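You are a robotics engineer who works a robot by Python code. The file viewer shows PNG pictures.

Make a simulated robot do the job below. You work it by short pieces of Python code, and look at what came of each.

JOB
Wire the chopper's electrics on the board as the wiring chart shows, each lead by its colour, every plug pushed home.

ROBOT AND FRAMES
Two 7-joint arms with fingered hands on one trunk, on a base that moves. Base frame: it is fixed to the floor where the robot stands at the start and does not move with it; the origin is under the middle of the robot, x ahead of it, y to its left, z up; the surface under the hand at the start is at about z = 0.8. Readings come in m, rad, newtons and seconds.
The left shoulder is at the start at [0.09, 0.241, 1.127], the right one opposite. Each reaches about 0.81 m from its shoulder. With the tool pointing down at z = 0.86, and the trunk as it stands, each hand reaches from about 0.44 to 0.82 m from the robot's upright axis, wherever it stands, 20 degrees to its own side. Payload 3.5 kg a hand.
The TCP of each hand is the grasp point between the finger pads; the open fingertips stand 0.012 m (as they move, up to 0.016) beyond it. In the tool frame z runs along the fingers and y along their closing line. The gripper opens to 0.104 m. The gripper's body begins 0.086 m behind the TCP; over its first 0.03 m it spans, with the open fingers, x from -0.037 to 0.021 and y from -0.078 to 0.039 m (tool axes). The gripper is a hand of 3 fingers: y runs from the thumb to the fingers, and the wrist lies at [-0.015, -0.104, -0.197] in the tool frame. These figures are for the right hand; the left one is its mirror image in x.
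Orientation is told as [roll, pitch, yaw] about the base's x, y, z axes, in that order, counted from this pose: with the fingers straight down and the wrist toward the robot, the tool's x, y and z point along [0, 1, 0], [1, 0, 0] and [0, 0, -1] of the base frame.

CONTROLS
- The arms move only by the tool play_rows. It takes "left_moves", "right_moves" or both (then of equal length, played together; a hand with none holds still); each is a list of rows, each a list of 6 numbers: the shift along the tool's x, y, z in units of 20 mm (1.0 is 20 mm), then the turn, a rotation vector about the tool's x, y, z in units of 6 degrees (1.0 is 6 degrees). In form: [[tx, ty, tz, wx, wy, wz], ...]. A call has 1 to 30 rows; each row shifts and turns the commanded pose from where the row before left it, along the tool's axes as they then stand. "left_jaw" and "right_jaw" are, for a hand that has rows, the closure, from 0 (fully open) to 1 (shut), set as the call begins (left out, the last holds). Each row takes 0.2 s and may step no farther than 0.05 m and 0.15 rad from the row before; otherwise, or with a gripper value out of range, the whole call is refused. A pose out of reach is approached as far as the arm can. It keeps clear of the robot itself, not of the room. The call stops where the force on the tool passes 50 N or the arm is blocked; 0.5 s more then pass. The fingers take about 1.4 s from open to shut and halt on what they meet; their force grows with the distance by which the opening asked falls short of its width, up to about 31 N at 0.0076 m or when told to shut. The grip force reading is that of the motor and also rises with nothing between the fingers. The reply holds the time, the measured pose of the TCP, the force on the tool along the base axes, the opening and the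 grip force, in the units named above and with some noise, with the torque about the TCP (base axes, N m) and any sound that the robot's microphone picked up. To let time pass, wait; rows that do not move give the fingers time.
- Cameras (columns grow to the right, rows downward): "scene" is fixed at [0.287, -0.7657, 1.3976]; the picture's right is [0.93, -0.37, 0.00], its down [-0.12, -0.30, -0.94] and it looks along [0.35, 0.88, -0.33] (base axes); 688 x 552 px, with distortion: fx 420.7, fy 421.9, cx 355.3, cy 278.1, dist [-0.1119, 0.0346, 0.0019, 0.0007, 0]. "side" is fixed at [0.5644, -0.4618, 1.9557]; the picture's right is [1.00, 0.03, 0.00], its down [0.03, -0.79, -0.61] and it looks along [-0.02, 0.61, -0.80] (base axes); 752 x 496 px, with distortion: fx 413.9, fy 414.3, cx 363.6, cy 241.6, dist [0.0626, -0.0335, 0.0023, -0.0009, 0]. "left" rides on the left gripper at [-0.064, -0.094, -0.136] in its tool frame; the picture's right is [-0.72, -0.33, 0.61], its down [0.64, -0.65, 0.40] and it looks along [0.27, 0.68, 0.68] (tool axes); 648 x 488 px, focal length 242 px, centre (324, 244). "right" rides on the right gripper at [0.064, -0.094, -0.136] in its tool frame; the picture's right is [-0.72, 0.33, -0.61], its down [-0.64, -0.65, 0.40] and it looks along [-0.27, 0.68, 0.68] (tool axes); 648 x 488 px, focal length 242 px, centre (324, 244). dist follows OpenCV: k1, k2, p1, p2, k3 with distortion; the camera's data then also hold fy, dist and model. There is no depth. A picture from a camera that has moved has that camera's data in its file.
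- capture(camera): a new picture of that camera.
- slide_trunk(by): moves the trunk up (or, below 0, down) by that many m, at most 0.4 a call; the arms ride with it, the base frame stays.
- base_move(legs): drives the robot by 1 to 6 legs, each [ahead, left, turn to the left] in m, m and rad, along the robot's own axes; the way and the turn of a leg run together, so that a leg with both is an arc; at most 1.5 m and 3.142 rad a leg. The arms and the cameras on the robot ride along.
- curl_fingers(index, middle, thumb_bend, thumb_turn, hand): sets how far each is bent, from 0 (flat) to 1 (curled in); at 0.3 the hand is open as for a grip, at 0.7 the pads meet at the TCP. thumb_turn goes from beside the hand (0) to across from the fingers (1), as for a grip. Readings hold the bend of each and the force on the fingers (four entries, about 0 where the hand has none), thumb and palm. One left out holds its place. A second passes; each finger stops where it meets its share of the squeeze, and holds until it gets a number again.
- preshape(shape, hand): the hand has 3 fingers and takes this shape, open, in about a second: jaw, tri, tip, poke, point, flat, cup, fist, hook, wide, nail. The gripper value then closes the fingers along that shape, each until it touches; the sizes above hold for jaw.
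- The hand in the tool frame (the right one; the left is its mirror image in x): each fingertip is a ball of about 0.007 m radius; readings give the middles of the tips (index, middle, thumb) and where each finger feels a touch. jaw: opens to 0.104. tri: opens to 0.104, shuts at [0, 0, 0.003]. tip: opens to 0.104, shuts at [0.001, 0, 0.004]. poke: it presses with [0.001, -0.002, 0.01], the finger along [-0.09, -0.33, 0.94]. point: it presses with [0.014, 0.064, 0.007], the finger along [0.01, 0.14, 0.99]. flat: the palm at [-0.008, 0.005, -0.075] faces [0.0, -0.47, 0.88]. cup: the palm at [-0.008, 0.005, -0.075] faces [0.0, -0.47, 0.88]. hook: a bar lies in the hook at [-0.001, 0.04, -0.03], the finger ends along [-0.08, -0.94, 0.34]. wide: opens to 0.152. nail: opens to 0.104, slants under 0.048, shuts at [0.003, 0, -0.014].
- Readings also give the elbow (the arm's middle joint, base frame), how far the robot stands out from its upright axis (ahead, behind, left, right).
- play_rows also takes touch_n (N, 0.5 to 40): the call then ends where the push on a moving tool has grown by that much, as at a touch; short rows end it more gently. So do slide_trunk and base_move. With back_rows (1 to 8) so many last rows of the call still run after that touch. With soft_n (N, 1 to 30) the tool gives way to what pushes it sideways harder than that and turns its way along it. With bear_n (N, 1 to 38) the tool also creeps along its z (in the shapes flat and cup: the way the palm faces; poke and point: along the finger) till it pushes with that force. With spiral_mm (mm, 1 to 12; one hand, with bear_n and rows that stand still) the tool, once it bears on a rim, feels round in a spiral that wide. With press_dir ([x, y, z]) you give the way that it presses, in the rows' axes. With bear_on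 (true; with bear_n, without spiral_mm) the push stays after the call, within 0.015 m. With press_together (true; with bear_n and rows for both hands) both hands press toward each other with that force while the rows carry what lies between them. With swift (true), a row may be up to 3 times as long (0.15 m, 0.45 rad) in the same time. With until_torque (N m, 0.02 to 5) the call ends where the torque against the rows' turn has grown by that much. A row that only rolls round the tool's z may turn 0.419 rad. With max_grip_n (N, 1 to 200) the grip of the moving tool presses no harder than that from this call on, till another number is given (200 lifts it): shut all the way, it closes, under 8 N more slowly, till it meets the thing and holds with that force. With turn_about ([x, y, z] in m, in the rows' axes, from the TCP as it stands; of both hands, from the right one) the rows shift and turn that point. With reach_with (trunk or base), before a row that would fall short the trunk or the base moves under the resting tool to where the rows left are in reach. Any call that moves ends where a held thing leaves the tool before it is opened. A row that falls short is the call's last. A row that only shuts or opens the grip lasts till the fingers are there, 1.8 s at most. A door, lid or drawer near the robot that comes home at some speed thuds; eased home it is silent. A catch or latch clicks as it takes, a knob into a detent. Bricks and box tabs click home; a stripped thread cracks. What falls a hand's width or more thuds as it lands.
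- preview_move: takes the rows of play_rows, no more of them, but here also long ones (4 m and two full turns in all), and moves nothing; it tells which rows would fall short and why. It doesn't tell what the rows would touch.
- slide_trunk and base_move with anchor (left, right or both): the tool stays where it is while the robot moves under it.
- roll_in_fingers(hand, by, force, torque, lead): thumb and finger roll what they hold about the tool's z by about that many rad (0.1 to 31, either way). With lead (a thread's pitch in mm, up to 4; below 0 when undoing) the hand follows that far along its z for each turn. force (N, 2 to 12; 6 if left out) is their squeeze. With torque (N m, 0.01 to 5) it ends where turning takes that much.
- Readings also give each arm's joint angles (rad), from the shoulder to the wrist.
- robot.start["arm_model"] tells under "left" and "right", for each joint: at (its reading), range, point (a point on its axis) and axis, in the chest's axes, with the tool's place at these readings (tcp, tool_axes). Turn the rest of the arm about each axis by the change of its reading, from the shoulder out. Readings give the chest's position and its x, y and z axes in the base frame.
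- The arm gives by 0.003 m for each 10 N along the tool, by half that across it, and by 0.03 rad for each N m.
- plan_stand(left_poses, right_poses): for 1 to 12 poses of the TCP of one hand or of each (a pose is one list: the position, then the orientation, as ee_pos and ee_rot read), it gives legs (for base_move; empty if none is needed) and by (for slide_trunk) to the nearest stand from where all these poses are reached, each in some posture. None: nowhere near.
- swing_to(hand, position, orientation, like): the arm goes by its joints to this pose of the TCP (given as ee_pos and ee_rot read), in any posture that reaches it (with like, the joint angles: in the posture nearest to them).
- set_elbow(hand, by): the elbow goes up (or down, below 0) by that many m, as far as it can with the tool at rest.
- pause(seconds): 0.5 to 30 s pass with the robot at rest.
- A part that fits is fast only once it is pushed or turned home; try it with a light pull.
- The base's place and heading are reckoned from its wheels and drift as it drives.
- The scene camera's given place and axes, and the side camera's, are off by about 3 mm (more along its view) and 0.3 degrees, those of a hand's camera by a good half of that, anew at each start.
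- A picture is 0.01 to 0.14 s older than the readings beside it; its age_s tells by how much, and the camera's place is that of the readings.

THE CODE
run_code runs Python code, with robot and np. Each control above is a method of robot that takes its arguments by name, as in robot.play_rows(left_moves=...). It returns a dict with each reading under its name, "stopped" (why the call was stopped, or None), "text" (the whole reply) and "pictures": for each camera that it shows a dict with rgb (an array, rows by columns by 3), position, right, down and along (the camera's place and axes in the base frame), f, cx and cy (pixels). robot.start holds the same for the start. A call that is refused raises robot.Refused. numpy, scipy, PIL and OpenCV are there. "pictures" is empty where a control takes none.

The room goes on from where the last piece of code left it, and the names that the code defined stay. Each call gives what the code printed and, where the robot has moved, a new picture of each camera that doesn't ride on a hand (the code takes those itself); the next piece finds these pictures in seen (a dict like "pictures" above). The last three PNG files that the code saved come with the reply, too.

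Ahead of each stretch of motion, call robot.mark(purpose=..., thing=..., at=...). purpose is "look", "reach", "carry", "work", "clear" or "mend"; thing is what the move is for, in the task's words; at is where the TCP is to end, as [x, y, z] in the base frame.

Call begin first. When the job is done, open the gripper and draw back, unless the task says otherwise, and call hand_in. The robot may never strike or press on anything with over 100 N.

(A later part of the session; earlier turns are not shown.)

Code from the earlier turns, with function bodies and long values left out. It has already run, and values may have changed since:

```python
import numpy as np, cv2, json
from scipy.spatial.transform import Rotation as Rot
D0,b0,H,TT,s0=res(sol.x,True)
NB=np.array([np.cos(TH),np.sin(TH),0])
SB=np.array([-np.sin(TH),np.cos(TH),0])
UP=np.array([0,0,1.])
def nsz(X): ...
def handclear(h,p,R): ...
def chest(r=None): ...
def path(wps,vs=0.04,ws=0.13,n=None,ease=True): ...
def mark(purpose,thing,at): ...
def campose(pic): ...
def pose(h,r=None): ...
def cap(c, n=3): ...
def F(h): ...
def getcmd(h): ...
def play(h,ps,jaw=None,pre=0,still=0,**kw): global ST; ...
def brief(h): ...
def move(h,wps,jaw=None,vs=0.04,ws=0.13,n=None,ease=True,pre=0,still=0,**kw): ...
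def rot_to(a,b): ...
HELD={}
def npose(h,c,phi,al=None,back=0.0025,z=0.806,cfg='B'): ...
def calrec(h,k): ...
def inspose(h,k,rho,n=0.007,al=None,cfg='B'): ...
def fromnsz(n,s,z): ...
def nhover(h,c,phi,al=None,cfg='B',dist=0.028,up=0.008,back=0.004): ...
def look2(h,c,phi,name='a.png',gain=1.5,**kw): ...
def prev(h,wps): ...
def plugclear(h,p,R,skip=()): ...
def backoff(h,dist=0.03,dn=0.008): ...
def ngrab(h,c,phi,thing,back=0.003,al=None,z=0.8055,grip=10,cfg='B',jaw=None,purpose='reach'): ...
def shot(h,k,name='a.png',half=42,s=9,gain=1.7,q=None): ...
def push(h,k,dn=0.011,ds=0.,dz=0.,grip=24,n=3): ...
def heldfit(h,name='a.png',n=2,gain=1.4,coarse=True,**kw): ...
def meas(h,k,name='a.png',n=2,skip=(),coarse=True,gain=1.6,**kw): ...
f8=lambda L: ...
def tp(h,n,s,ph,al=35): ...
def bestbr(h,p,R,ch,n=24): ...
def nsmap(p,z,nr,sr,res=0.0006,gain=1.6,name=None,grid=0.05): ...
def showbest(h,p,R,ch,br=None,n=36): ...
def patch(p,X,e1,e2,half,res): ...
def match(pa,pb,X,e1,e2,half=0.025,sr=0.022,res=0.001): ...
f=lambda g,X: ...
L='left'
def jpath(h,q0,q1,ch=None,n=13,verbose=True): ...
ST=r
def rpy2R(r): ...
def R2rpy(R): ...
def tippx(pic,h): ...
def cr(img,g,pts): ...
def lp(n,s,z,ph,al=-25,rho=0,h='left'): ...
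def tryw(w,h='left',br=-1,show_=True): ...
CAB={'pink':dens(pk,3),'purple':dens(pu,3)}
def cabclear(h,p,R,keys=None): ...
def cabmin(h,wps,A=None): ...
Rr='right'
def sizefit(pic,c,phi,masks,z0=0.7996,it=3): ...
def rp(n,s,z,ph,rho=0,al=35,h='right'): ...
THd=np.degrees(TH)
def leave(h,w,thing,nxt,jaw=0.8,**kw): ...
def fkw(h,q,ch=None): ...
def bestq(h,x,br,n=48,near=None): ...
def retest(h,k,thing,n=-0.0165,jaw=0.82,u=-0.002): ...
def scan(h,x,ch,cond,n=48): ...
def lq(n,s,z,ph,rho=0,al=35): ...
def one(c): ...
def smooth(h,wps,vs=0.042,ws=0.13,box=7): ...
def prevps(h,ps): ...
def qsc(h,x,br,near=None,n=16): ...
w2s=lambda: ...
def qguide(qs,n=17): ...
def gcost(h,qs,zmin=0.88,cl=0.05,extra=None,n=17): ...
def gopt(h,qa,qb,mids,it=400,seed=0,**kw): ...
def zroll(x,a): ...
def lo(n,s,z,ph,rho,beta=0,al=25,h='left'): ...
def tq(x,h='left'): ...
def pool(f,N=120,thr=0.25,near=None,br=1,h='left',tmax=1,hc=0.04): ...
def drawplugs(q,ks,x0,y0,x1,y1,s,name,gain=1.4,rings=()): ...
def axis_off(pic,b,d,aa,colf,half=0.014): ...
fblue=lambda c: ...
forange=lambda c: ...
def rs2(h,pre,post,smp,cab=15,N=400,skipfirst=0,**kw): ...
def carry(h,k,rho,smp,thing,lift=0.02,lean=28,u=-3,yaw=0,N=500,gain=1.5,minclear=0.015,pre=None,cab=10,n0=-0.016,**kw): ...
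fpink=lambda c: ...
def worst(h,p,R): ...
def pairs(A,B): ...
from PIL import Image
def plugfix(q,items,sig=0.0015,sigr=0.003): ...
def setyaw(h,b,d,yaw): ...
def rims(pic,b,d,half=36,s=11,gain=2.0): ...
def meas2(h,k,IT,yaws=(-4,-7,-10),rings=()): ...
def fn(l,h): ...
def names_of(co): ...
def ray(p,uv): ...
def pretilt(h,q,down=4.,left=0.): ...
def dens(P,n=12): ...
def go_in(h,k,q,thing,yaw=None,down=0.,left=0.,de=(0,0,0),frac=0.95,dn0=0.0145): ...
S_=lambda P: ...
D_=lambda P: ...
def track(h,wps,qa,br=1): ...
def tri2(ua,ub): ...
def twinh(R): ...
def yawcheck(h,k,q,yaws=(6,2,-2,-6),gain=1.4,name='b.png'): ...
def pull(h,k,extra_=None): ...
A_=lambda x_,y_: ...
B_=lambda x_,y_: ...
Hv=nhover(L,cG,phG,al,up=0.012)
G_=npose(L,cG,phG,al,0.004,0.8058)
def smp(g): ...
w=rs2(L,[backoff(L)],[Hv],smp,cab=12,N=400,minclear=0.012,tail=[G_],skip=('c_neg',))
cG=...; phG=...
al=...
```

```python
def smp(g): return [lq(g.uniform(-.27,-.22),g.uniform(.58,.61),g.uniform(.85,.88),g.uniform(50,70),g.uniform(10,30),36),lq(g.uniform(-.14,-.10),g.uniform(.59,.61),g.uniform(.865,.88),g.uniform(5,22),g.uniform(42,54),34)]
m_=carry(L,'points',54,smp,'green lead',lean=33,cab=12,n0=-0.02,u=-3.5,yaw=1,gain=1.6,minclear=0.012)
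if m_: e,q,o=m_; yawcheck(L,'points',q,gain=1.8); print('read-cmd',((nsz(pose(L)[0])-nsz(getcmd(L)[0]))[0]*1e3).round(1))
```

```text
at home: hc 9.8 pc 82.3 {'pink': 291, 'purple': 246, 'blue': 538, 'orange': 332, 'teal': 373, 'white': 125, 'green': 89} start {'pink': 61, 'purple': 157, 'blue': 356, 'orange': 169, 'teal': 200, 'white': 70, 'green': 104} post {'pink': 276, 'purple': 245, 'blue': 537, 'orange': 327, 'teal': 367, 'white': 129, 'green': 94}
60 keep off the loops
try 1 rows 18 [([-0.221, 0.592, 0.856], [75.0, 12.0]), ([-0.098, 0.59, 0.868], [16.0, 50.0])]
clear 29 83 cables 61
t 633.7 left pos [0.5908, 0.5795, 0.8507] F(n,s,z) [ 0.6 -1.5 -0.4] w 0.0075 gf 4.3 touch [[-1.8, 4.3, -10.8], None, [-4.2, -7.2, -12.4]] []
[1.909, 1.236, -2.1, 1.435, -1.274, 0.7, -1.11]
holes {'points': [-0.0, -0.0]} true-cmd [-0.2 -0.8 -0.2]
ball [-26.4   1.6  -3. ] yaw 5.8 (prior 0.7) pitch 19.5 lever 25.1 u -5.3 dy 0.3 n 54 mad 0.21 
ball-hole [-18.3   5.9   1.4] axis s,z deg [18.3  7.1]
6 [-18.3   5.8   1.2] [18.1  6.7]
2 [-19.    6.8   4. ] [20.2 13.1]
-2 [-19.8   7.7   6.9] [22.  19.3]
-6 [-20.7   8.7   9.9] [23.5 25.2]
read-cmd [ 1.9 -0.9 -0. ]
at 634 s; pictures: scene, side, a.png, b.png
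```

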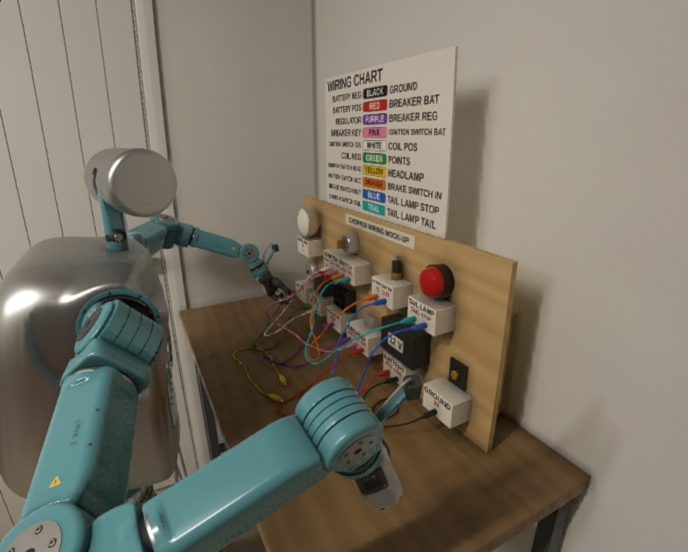

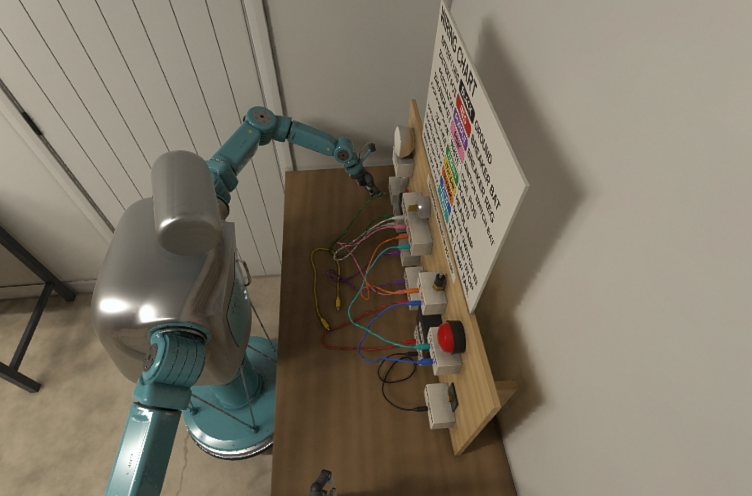

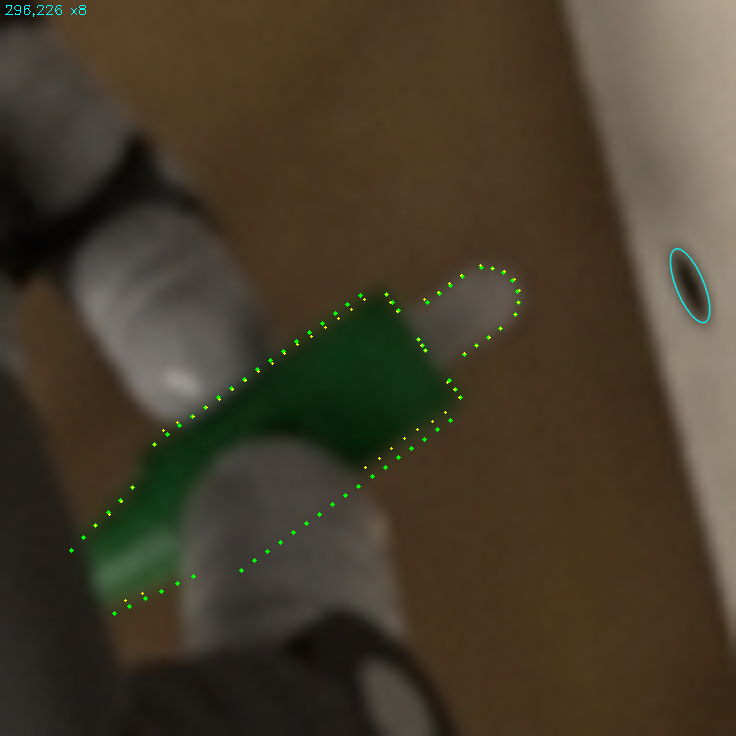

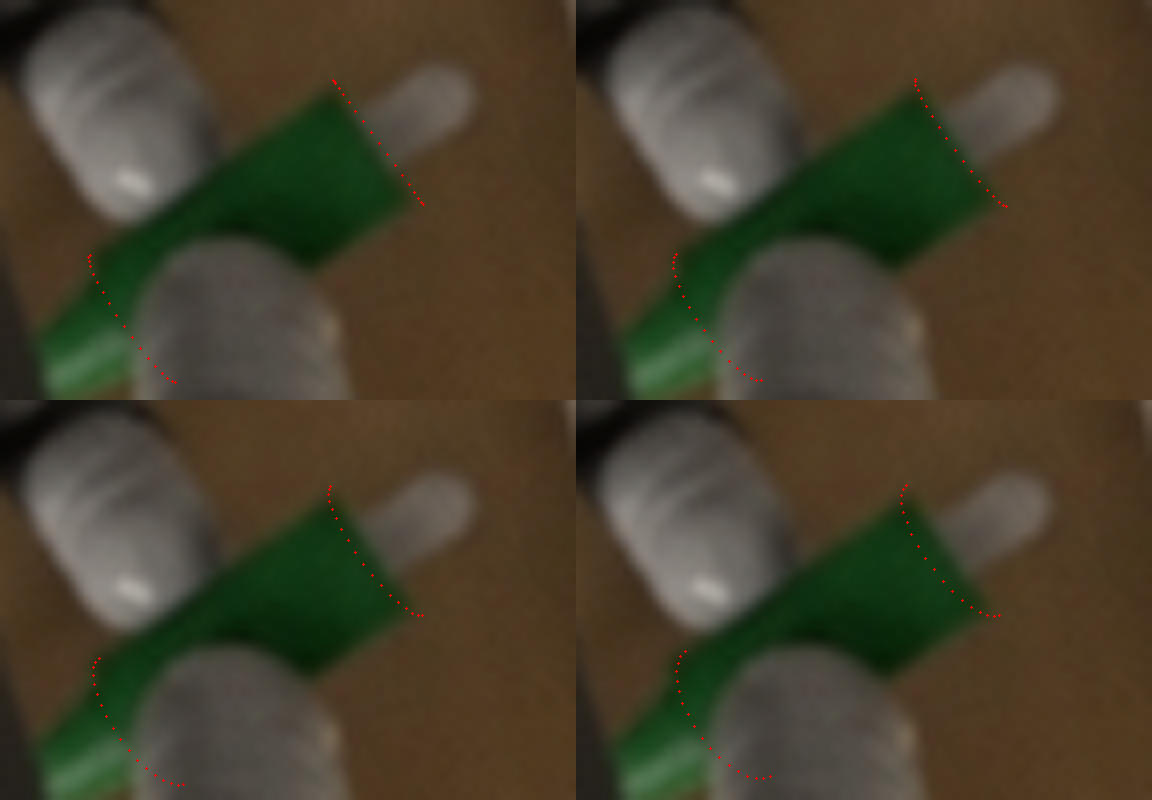

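```python
b0,d0=HELD[L]; HELD[L]=setyaw(L,b0,d0,4.5); b,d=HELD[L]; p,Rt=campose(q)
for dn_,lf_ in((0,0),(2,3)):
    bb,dd=pretilt(L,q,dn_,lf_); R2=rot_to(Rt@dd,NB)@Rt; fin=(H['points']+0.005*NB-R2@b,R2); print(dn_,lf_,worst(L,*fin),qsc(L,fin,1,near=np.array(ST['left_joint angles']))[0],prev(L,[(fin[0]-0.012*NB,R2),(fin[0]+0.012*NB,R2)])[1])
pd_=cap('side',8); nsmap(pd_,0.803,(-0.40,0.0),(0.08,0.66),res=0.0005,name='a.png',grid=0.02,gain=2.2)
```

```text
0 0 [(0, 4.8, [0.007, 0.658, 1.016]), (12, 10.4, [-0.018, 0.622, 0.842]), (15, 11.1, [-0.018, 0.633, 0.84])] 0.48701185748732273 every row is in reach
2 3 [(0, 3.8, [0.01, 0.657, 1.016]), (12, 12.1, [-0.02, 0.621, 0.843]), (15, 13.3, [-0.021, 0.632, 0.842])] 0.4394236904938364 every row is in reach
at 634 s; pictures: scene, side, a.png
```

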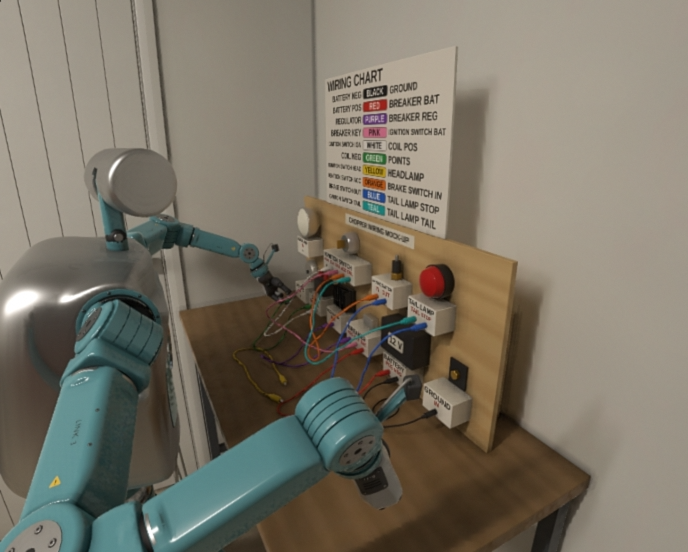

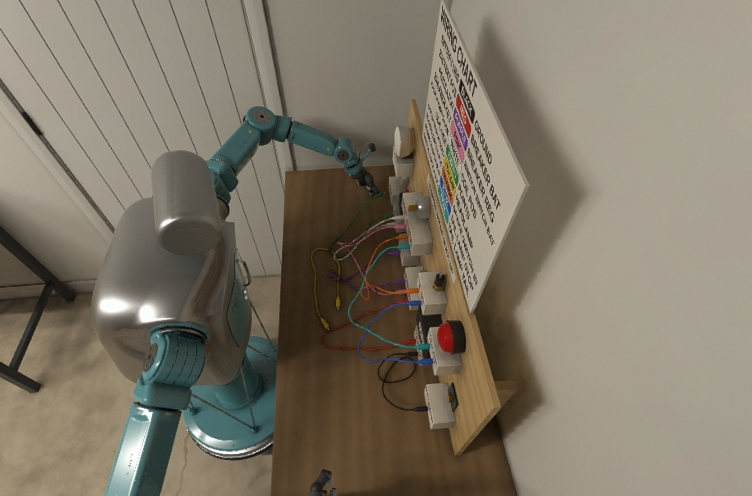

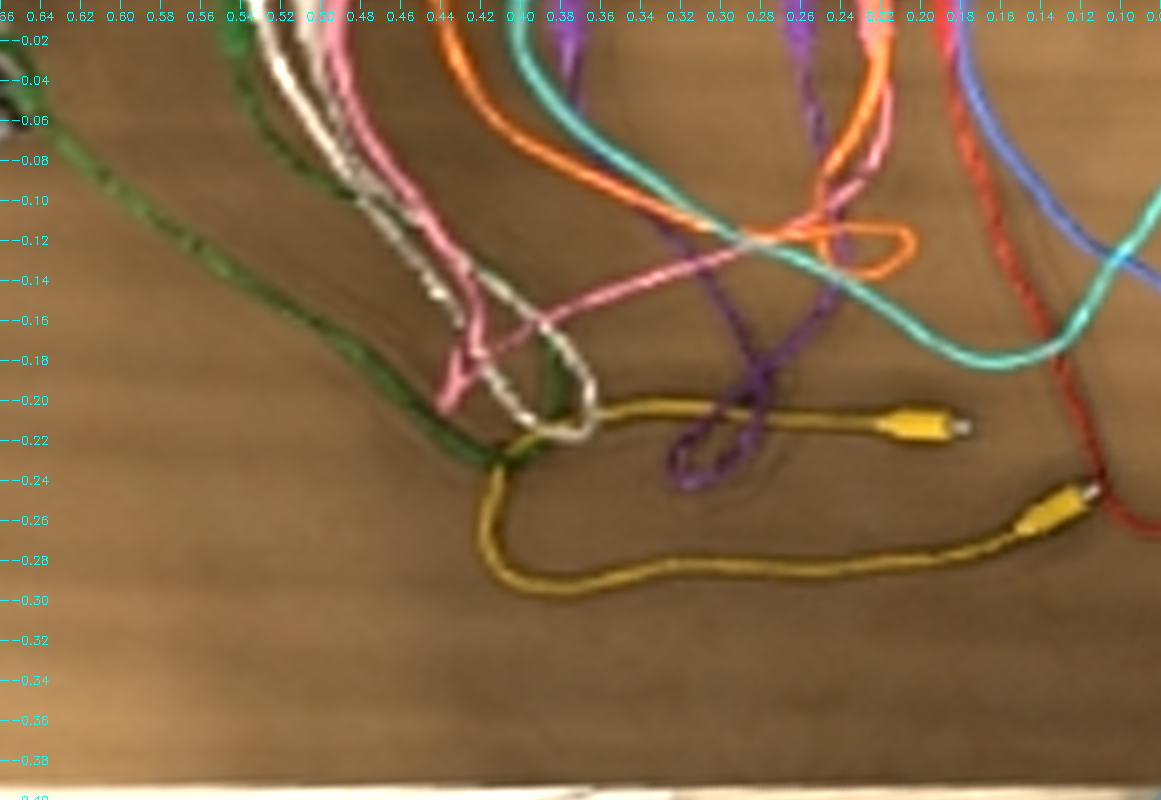

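```python
p0,R0=getcmd(L); bb,dd=pretilt(L,q,1.5,-2.0); Rr_=Rot.from_rotvec(-np.radians(6)*NB).as_matrix()@rot_to(Rt@dd,NB); R2=Rr_@R0
e=(nsz(p+Rt@b)-nsz(H['points']))[0]; ball=p0+R0@b+(-0.013-e[0])*NB-e[1]*SB-e[2]*UP; tg=(ball-R2@b,R2); fin=(tg[0]+0.018*NB,R2)
print(worst(L,*fin),prev(L,[tg,(tg[0]+0.03*NB,R2)])[1],(np.array([NB,SB,UP])@R2[:,1]).round(2))
if handclear(L,*fin)>0.003:
    mark('work','green lead',fin[0]); move(L,[tg],n=4,ease=False,max_grip_n=15)
    e,q,o=meas(L,'points',gain=1.6,al=np.radians(15)); yawcheck(L,'points',q,yaws=(9,6,3,0),gain=1.8); print('read-cmd',((nsz(pose(L)[0])-nsz(getcmd(L)[0]))[0]*1e3).round(1))
```

```text
[(0, 9.3, [0.013, 0.674, 1.009]), (12, 9.9, [-0.017, 0.622, 0.84]), (15, 10.7, [-0.017, 0.632, 0.838])] every row is in reach [ 0.08  0.48 -0.87]
t 635.2 left pos [0.5891, 0.5816, 0.8546] F(n,s,z) [-0.4 -1.1 -1. ] w 0.0064 gf 6.5 touch [[-2.6, 5.5, -11.2], None, [-3.3, -7.3, -12.7]] []
no holes seen
ball [-27.    1.2  -4.1] yaw 5.0 (prior -0.1) pitch 3.8 lever 24.8 u -5.5 dy 0.2 n 57 mad 0.30 
ball-hole [-13.2   0.9   0.1] axis s,z deg [-1.6 -1.5]
9 [-13.3  -0.4  -2.6] [-4.7 -7.7]
6 [-13.2   0.6  -0.6] [-2.4 -3.1]
3 [-13.1   1.6   1.4] [-0.   1.7]
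0 [-13.    2.6   3.4] [2.3 6.3]
read-cmd [ 1.5 -1.1 -0.1]
at 635 s; pictures: scene, side, a.png, b.png
```

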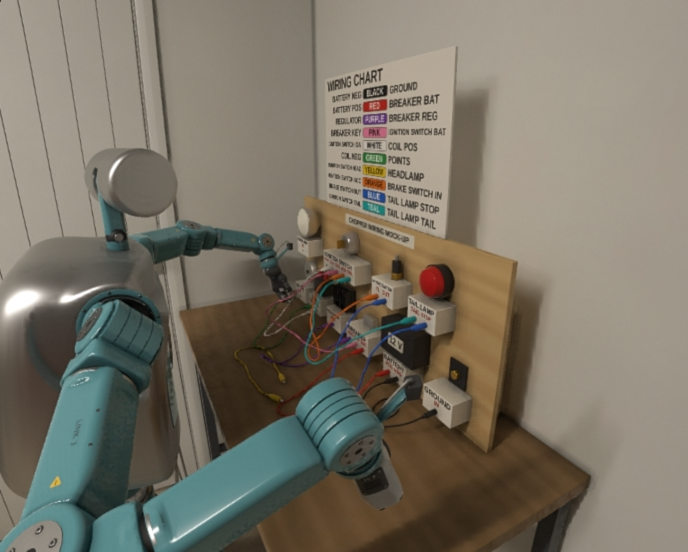

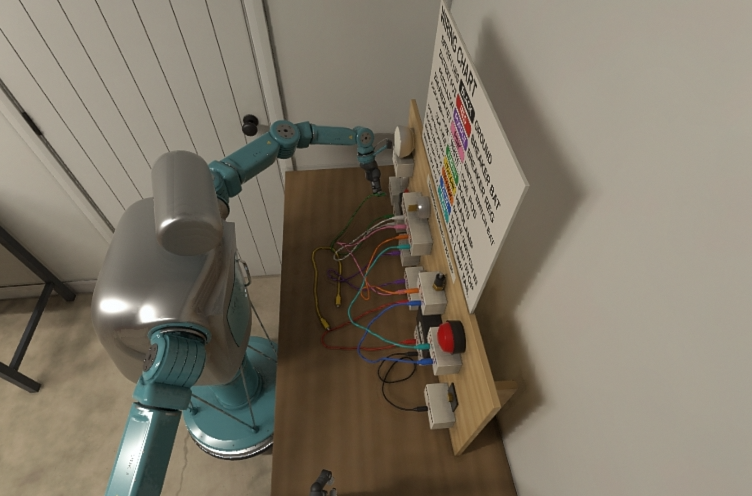

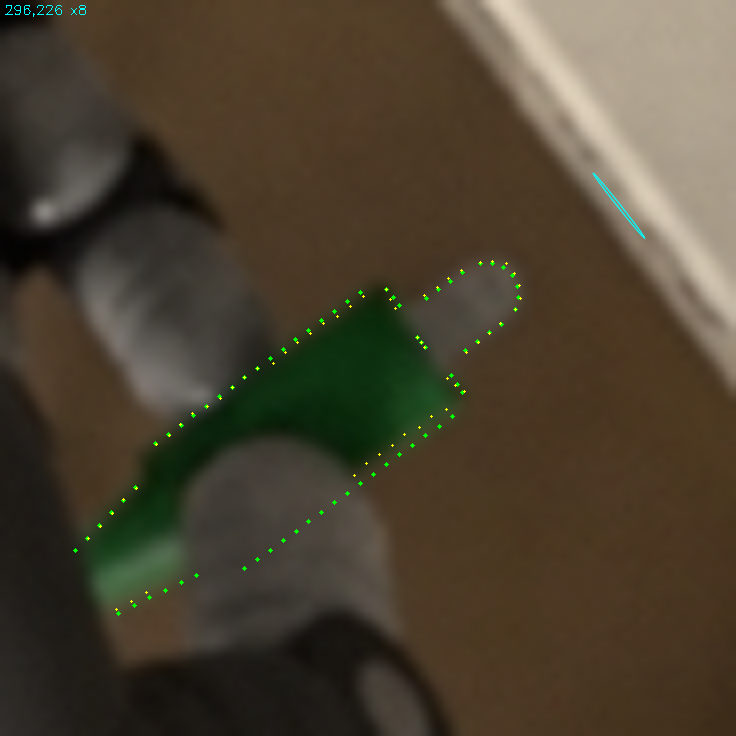

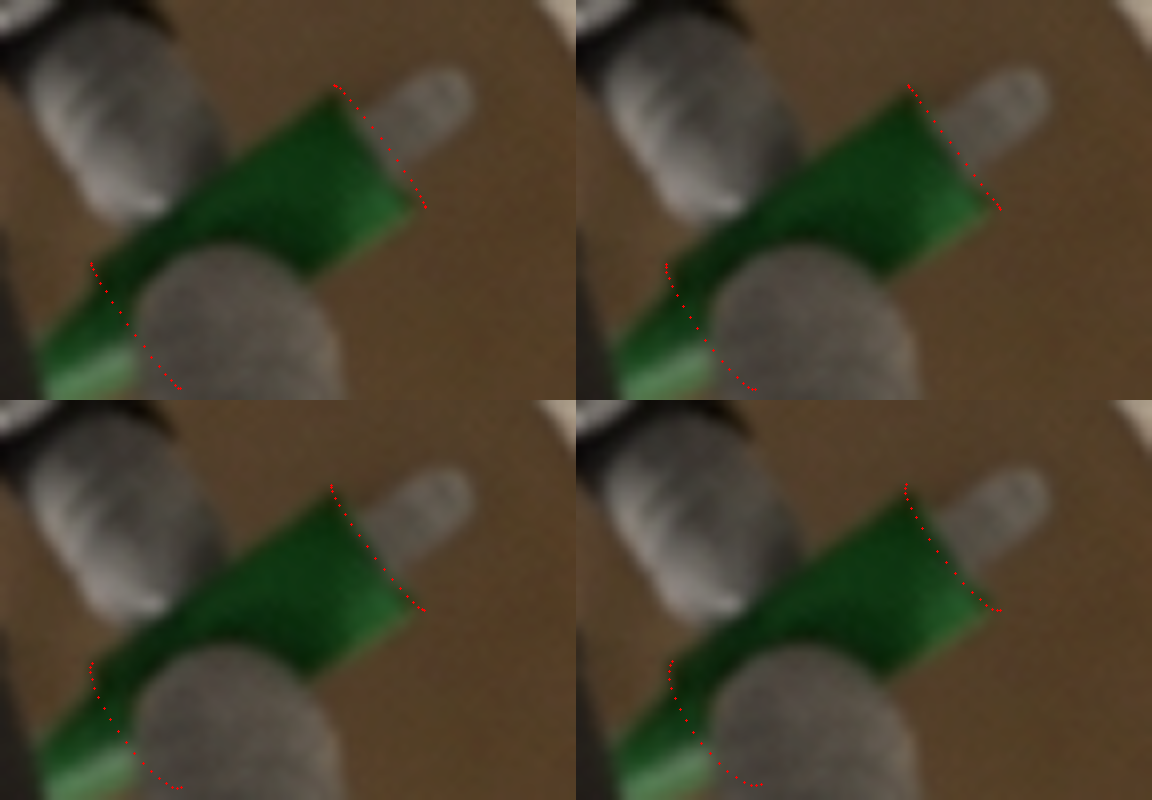

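```python
ok=go_in(L,'points',q,'green lead',yaw=3.4,down=2.5,left=0.0,de=(-0.3,-1.2,0.3))
```

```text
e [-13.4   0.2   1.4] [-0.4  1.1]
clear 7.6 91.6 left hand would fall short: row 1 (row 1: the arm is stretched; short by 0.006 m and 0.017 rad; the last pose is in reach with the trunk moved by -0.1
at 635 s; pictures: scene, side
```

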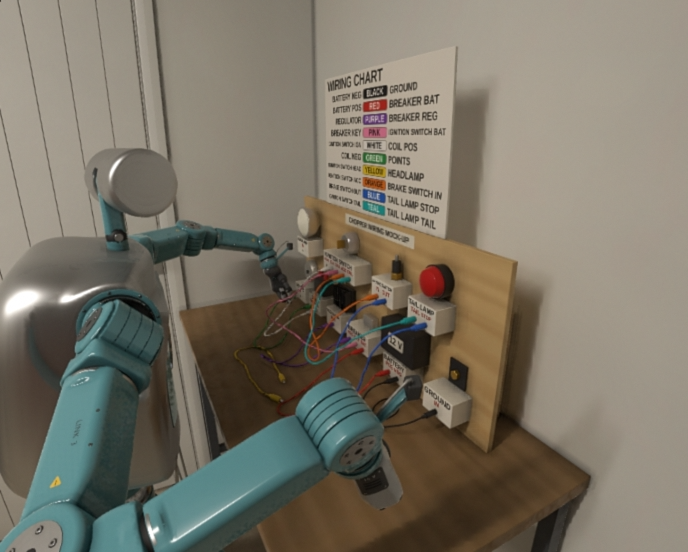

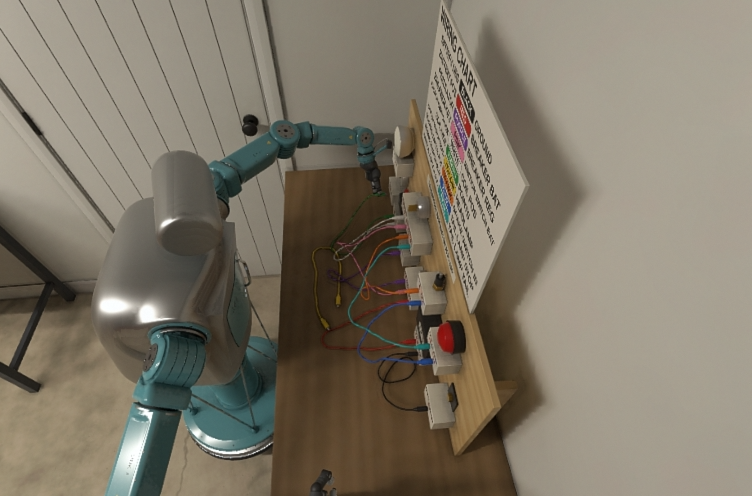

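```python
p0,R0=getcmd(L); b,d=HELD[L]; p,Rt=campose(q); e=(nsz(p+Rt@b)-nsz(H['points']))[0]+np.array([-0.3,-1.2,0.3])*1e-3; opts={}
for dr in(0,3,6,9):
    for lf_ in(0,2):
        bb,dd=pretilt(L,q,2.2,lf_); R2=Rot.from_rotvec(np.radians(dr)*NB).as_matrix()@rot_to(Rt@dd,NB)@R0
        t1=(p0+R0@b+(-0.005-e[0])*NB-e[1]*SB-e[2]*UP-R2@b,R2); opts[dr,lf_]=t1
        print(dr,lf_,worst(L,t1[0]+0.012*NB,R2)[0],[prev(L,[t1,(t1[0]+x_*NB,R2)])[0] for x_ in(0.018,0.023,0.028)])
```

```text
0 0 (0, 7.7, [0.023, 0.674, 1.007]) [False, False, False]
0 2 (0, 8.0, [0.021, 0.674, 1.007]) [True, False, False]
3 0 (0, 3.6, [0.023, 0.666, 1.011]) [True, True, False]
3 2 (0, 3.9, [0.021, 0.666, 1.011]) [True, True, True]
6 0 (0, 1.3, [0.023, 0.658, 1.014]) [True, True, True]
6 2 (0, 1.5, [0.021, 0.658, 1.014]) [True, True, True]
9 0 (0, 1.2, [0.023, 0.65, 1.017]) [True, True, True]
9 2 (0, 1.3, [0.021, 0.65, 1.017]) [True, True, True]
at 635 s; pictures: scene, side
```

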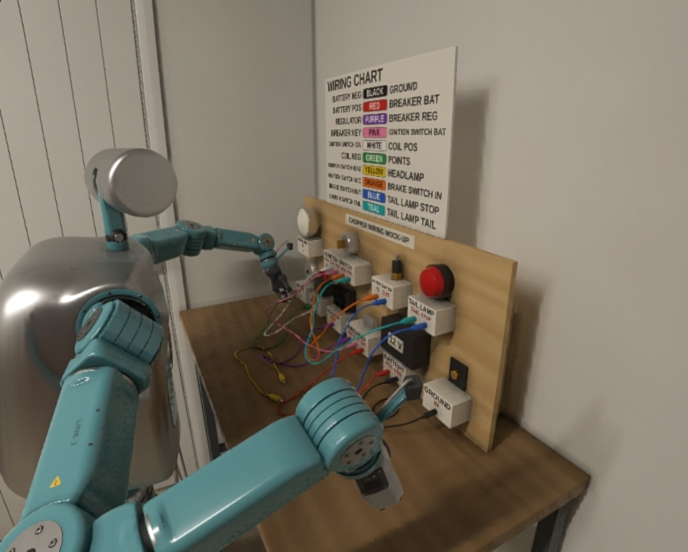

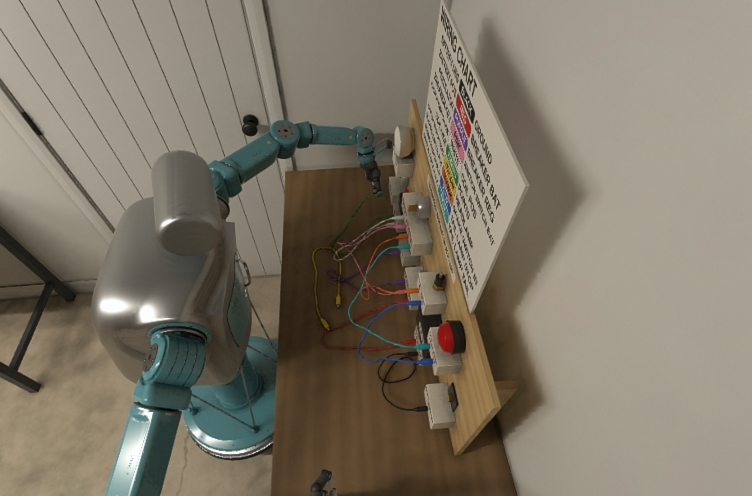

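```python
def go2(h,k,t1,thing,dn0=0.0145):
    t2=(t1[0]+0.008*NB,t1[1]); mark('work',thing,t1[0]+0.0125*NB)
    r=play(h,path([getcmd(h),t1],n=3,ease=False)+[(0.5*(t1[0]+t2[0]),t1[1]),t2],max_grip_n=14); brief(h); calrec(h,k); f=F(h); im=[shot(h,k,None,half=40,s=7)]; ok=False
    if -7.5<f[0]<0.8 and np.hypot(f[1],f[2])<2.7:
        ok=push(h,k,dn0+0.0005*(f[0]+2.5),0.0003*f[1],0.0003*f[2],grip=30,n=4)
        if ok: ok=pull(h,k); print('held',ok)
        im.append(shot(h,k,None,half=40,s=7))
    Image.fromarray(np.hstack(im)).save('a.png'); return ok
ok=go2(L,'points',opts[3,2],'green lead')
```

```text
t 636.7 left pos [0.6039, 0.583, 0.8533] F(n,s,z) [-3.4  0.6  0.8] w 0.0064 gf 12.2 touch [[-0.7, 5.5, -9.8], None, [-1.8, -7.0, -10.0]] []
{'h': 'left', 'k': 'points', 'cmd': array([-21.6,   4.9,   3.6]), 'meas': array([-21. ,   4.9,   2.5]), 'F': array([-3.4,  0.6,  0.8])}
t 638.0 left pos [0.6151, 0.5856, 0.8525] F(n,s,z) [-18.4  -6.9   2. ] w 0.0044 gf 30.2 touch [[1.0, 3.6, -8.4], None, [1.4, -6.7, -10.3]] ['heard: snap']
{'h': 'left', 'k': 'points', 'cmd': array([-9.9,  4.7,  3.5]), 'meas': array([-14.6,   5.7,   2.9]), 'F': array([-18.4,  -6.9,   2. ])}
t 638.9 left pos [0.6122, 0.5817, 0.854] F(n,s,z) [ 5.7 -0.8  1.6] w 0.005 gf 14.9 touch [[-0.9, 4.7, -9.6], None, [-0.9, -7.2, -11.3]] []
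{'h': 'left', 'k': 'points', 'cmd': array([-19.5,   3.2,   4.7]), 'meas': array([-16.4,   2.2,   4.5]), 'F': array([ 5.7, -0.8,  1.6])}
held True
at 639 s; pictures: scene, side, a.png
```

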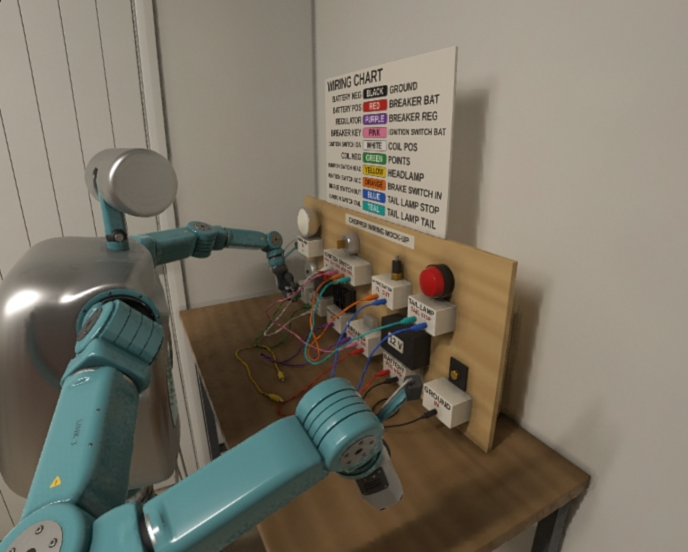

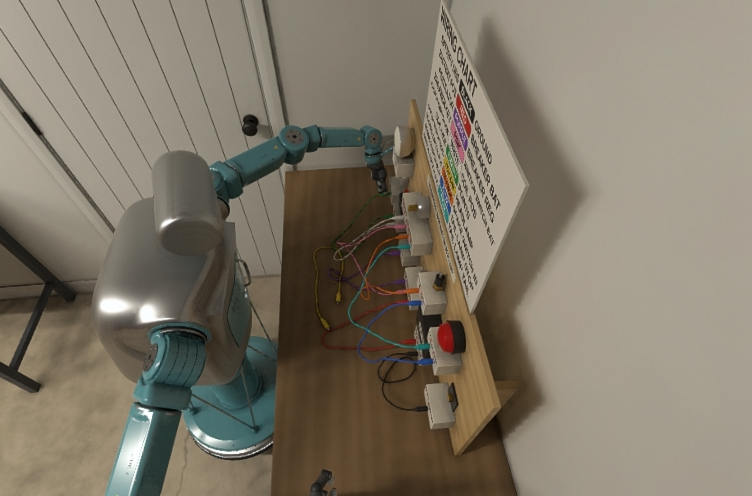

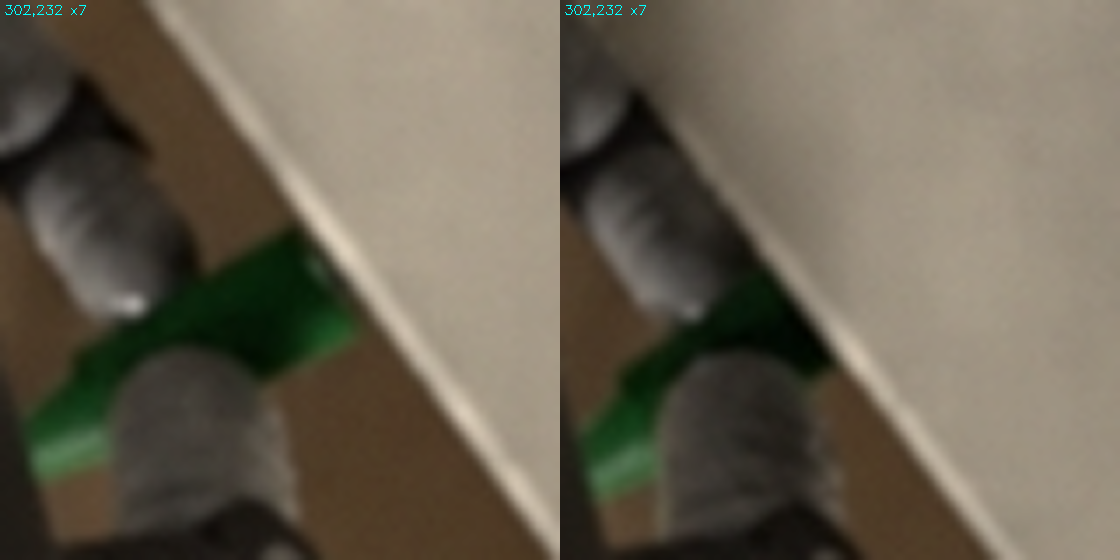

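```python
import inspect
names=[k for k,v in globals().items() if inspect.isfunction(v)]
ps_=cap('side',5); pc_=cap('scene',5)
nsmap(ps_,0.806,(-0.42,0.05),(0.0,0.80),res=0.0007,gain=1.5,name='a.png')
Image.fromarray(np.clip(ps_['rgb']*1.3,0,255).astype(np.uint8)).resize((1504,992),Image.LANCZOS).save('b.png')
Image.fromarray(np.clip(pc_['rgb']*1.3,0,255).astype(np.uint8)).resize((1376,1104),Image.LANCZOS).save('c.png')
print({k:(nsz(v)[0]).round(3).tolist() for k,v in H.items()})
for k,v in CAB.items(): print(k,np.array(nsz(np.array(v)))[::max(1,len(v)//8)].round(3).tolist())
```

```text
{'headlamp': [-0.0, 0.56, 1.034], 'i_head': [-0.0, 0.372, 1.034], 'i_ign': [-0.0, 0.336, 1.034], 'i_bat': [-0.0, 0.3, 1.034], 'i_acc': [-0.0, 0.264, 1.034], 'i_tail': [-0.0, 0.228, 1.034], 'b_in': [-0.0, 0.088, 1.034], 'b_out': [-0.0, 0.052, 1.034], 't_tail': [-0.0, -0.062, 1.034], 't_stop': [-0.0, -0.098, 1.034], 'points': [-0.0, 0.6, 0.859], 'c_neg': [-0.0, 0.493, 0.859], 'c_pos': [-0.0, 0.457, 0.859], 'reg': [-0.0, 0.335, 0.859], 'k_reg': [-0.0, 0.226, 0.859], 'k_key': [-0.0, 0.19, 0.859], 'k_bat': [-0.0, 0.154, 0.859], 'bat_pos': [-0.0, 0.029, 0.859], 'bat_neg': [-0.0, -0.007, 0.859], 'ground': [-0.0, -0.15, 0.859]}
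pink [[-0.04, 0.3, 1.034], [-0.078, 0.305, 1.02], [-0.127, 0.306, 0.985], [-0.171, 0.315, 0.96], [-0.192, 0.323, 0.932], [-0.164, 0.292, 0.896], [-0.132, 0.249, 0.869], [-0.105, 0.206, 0.862], [-0.07, 0.185, 0.863]]
purple [[-0.04, 0.331, 0.867], [-0.053, 0.331, 0.862], [-0.065, 0.332, 0.857], [-0.078, 0.331, 0.846], [-0.092, 0.329, 0.836], [-0.112, 0.32, 0.82], [-0.133, 0.306, 0.811], [-0.151, 0.294, 0.808], [-0.168, 0.281, 0.806], [-0.182, 0.271, 0.808], [-0.195, 0.262, 0.81]]
blue [[-0.035, 0.057, 1.033], [-0.085, 0.054, 1.016], [-0.133, 0.041, 0.972], [-0.165, 0.03, 0.915], [-0.173, 0.0, 0.871], [-0.135, -0.026, 0.891], [-0.111, -0.057, 0.975], [-0.077, -0.083, 1.022]]
orange [[-0.034, 0.268, 1.029], [-0.075, 0.267, 1.002], [-0.105, 0.244, 0.958], [-0.125, 0.197, 0.915], [-0.12, 0.177, 0.877], [-0.125, 0.209, 0.841], [-0.123, 0.191, 0.9], [-0.094, 0.142, 0.966], [-0.053, 0.096, 1.022]]
teal [[-0.04, 0.228, 1.032], [-0.068, 0.229, 1.021], [-0.107, 0.215, 0.969], [-0.15, 0.176, 0.912], [-0.178, 0.124, 0.895], [-0.174, 0.078, 0.919], [-0.149, 0.039, 0.947], [-0.112, -0.009, 0.989], [-0.071, -0.046, 1.023]]
white [[-0.04, 0.336, 1.034], [-0.072, 0.341, 1.018], [-0.097, 0.348, 0.984], [-0.143, 0.346, 0.934], [-0.193, 0.326, 0.898], [-0.2, 0.317, 0.883], [-0.157, 0.345, 0.876], [-0.107, 0.408, 0.864], [-0.054, 0.45, 0.858]]
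green [[-0.04, 0.493, 0.858], [-0.055, 0.49, 0.853], [-0.069, 0.487, 0.849], [-0.08, 0.485, 0.845], [-0.098, 0.472, 0.838], [-0.116, 0.46, 0.83], [-0.13, 0.45, 0.825], [-0.148, 0.428, 0.82], [-0.166, 0.406, 0.814]]
at 639 s; pictures: a.png, b.png, c.png
```

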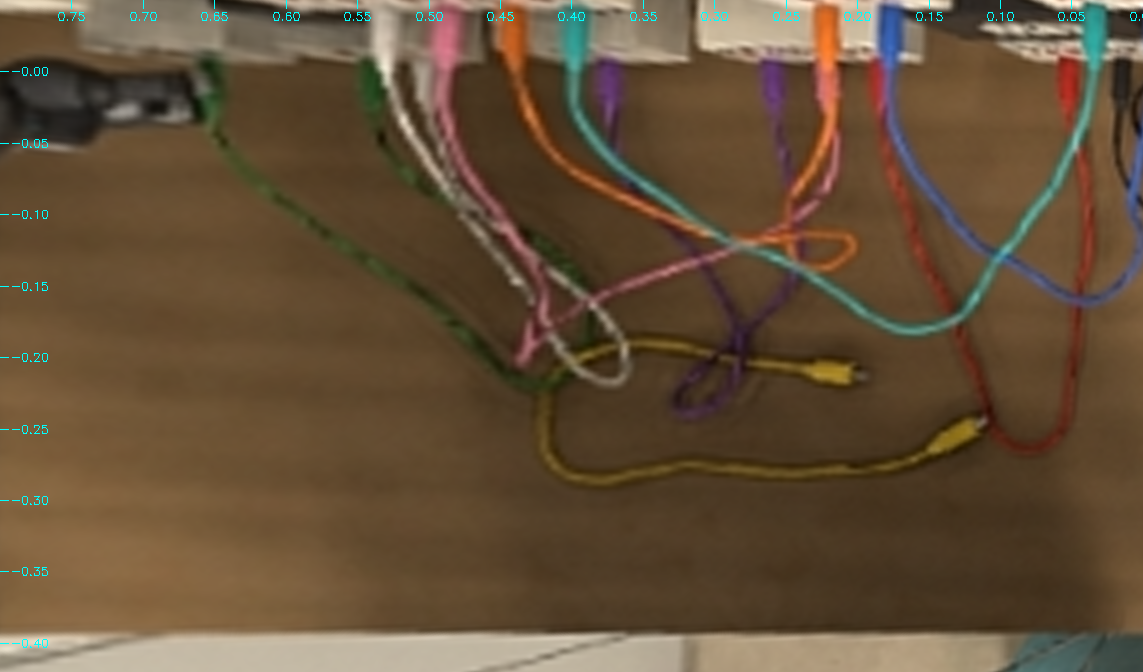

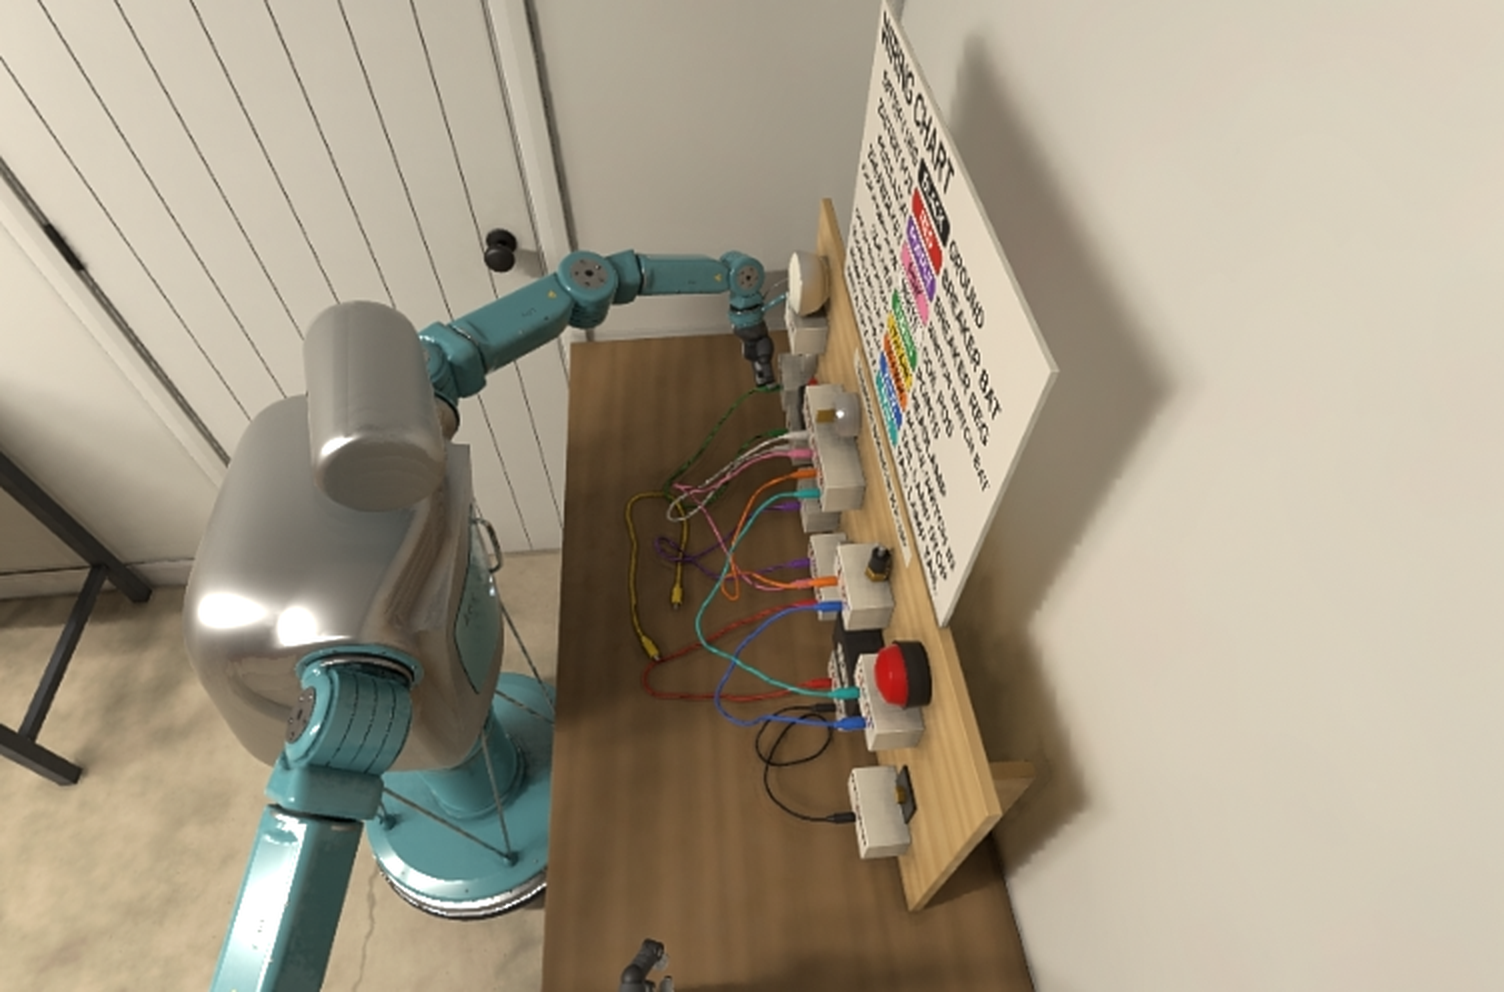

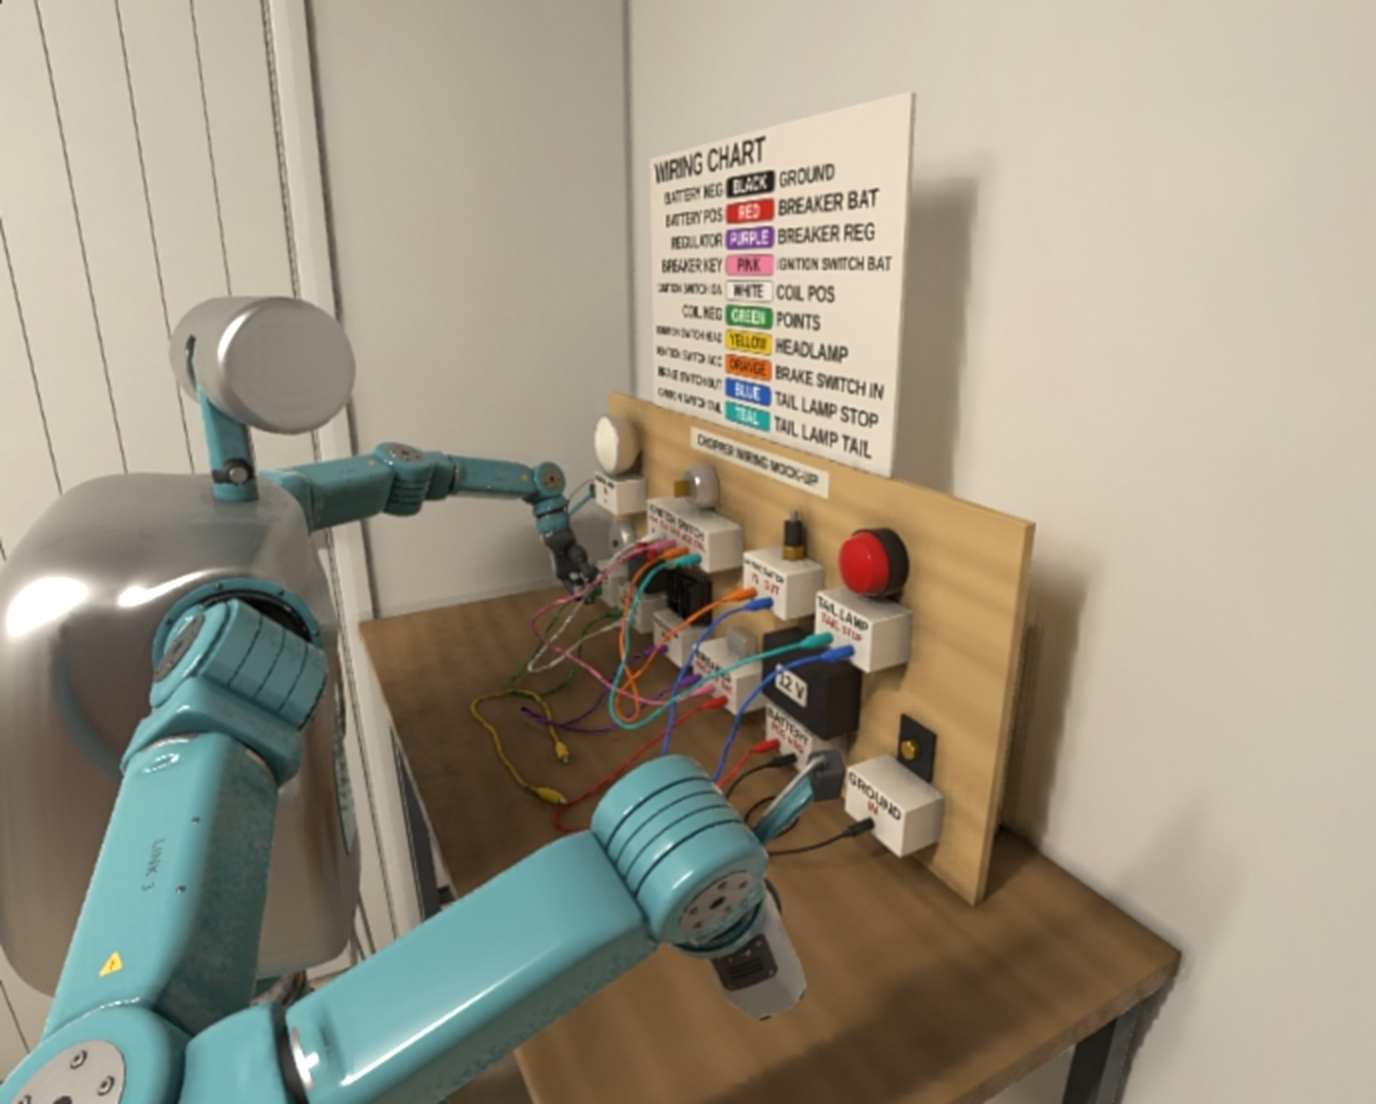

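```python
ps_=cap('side',10); pc_=cap('scene',10)
a=nsmap(ps_,0.806,(-0.30,-0.08),(0.17,0.52),res=0.00028,gain=2.0,name='a.png',grid=0.025)
c=pc_['rgb'][290:430,220:360]; Image.fromarray(np.clip(c*2.0,0,255).astype(np.uint8)).resize((1120,1120),Image.BICUBIC).save('b.png')
pl=cap('left',3); Image.fromarray(np.clip(pl['rgb']*1.3,0,255).astype(np.uint8)).resize((1296,976),Image.BICUBIC).save('c.png')
```

```text
at 639 s; pictures: a.png, b.png, c.png
```

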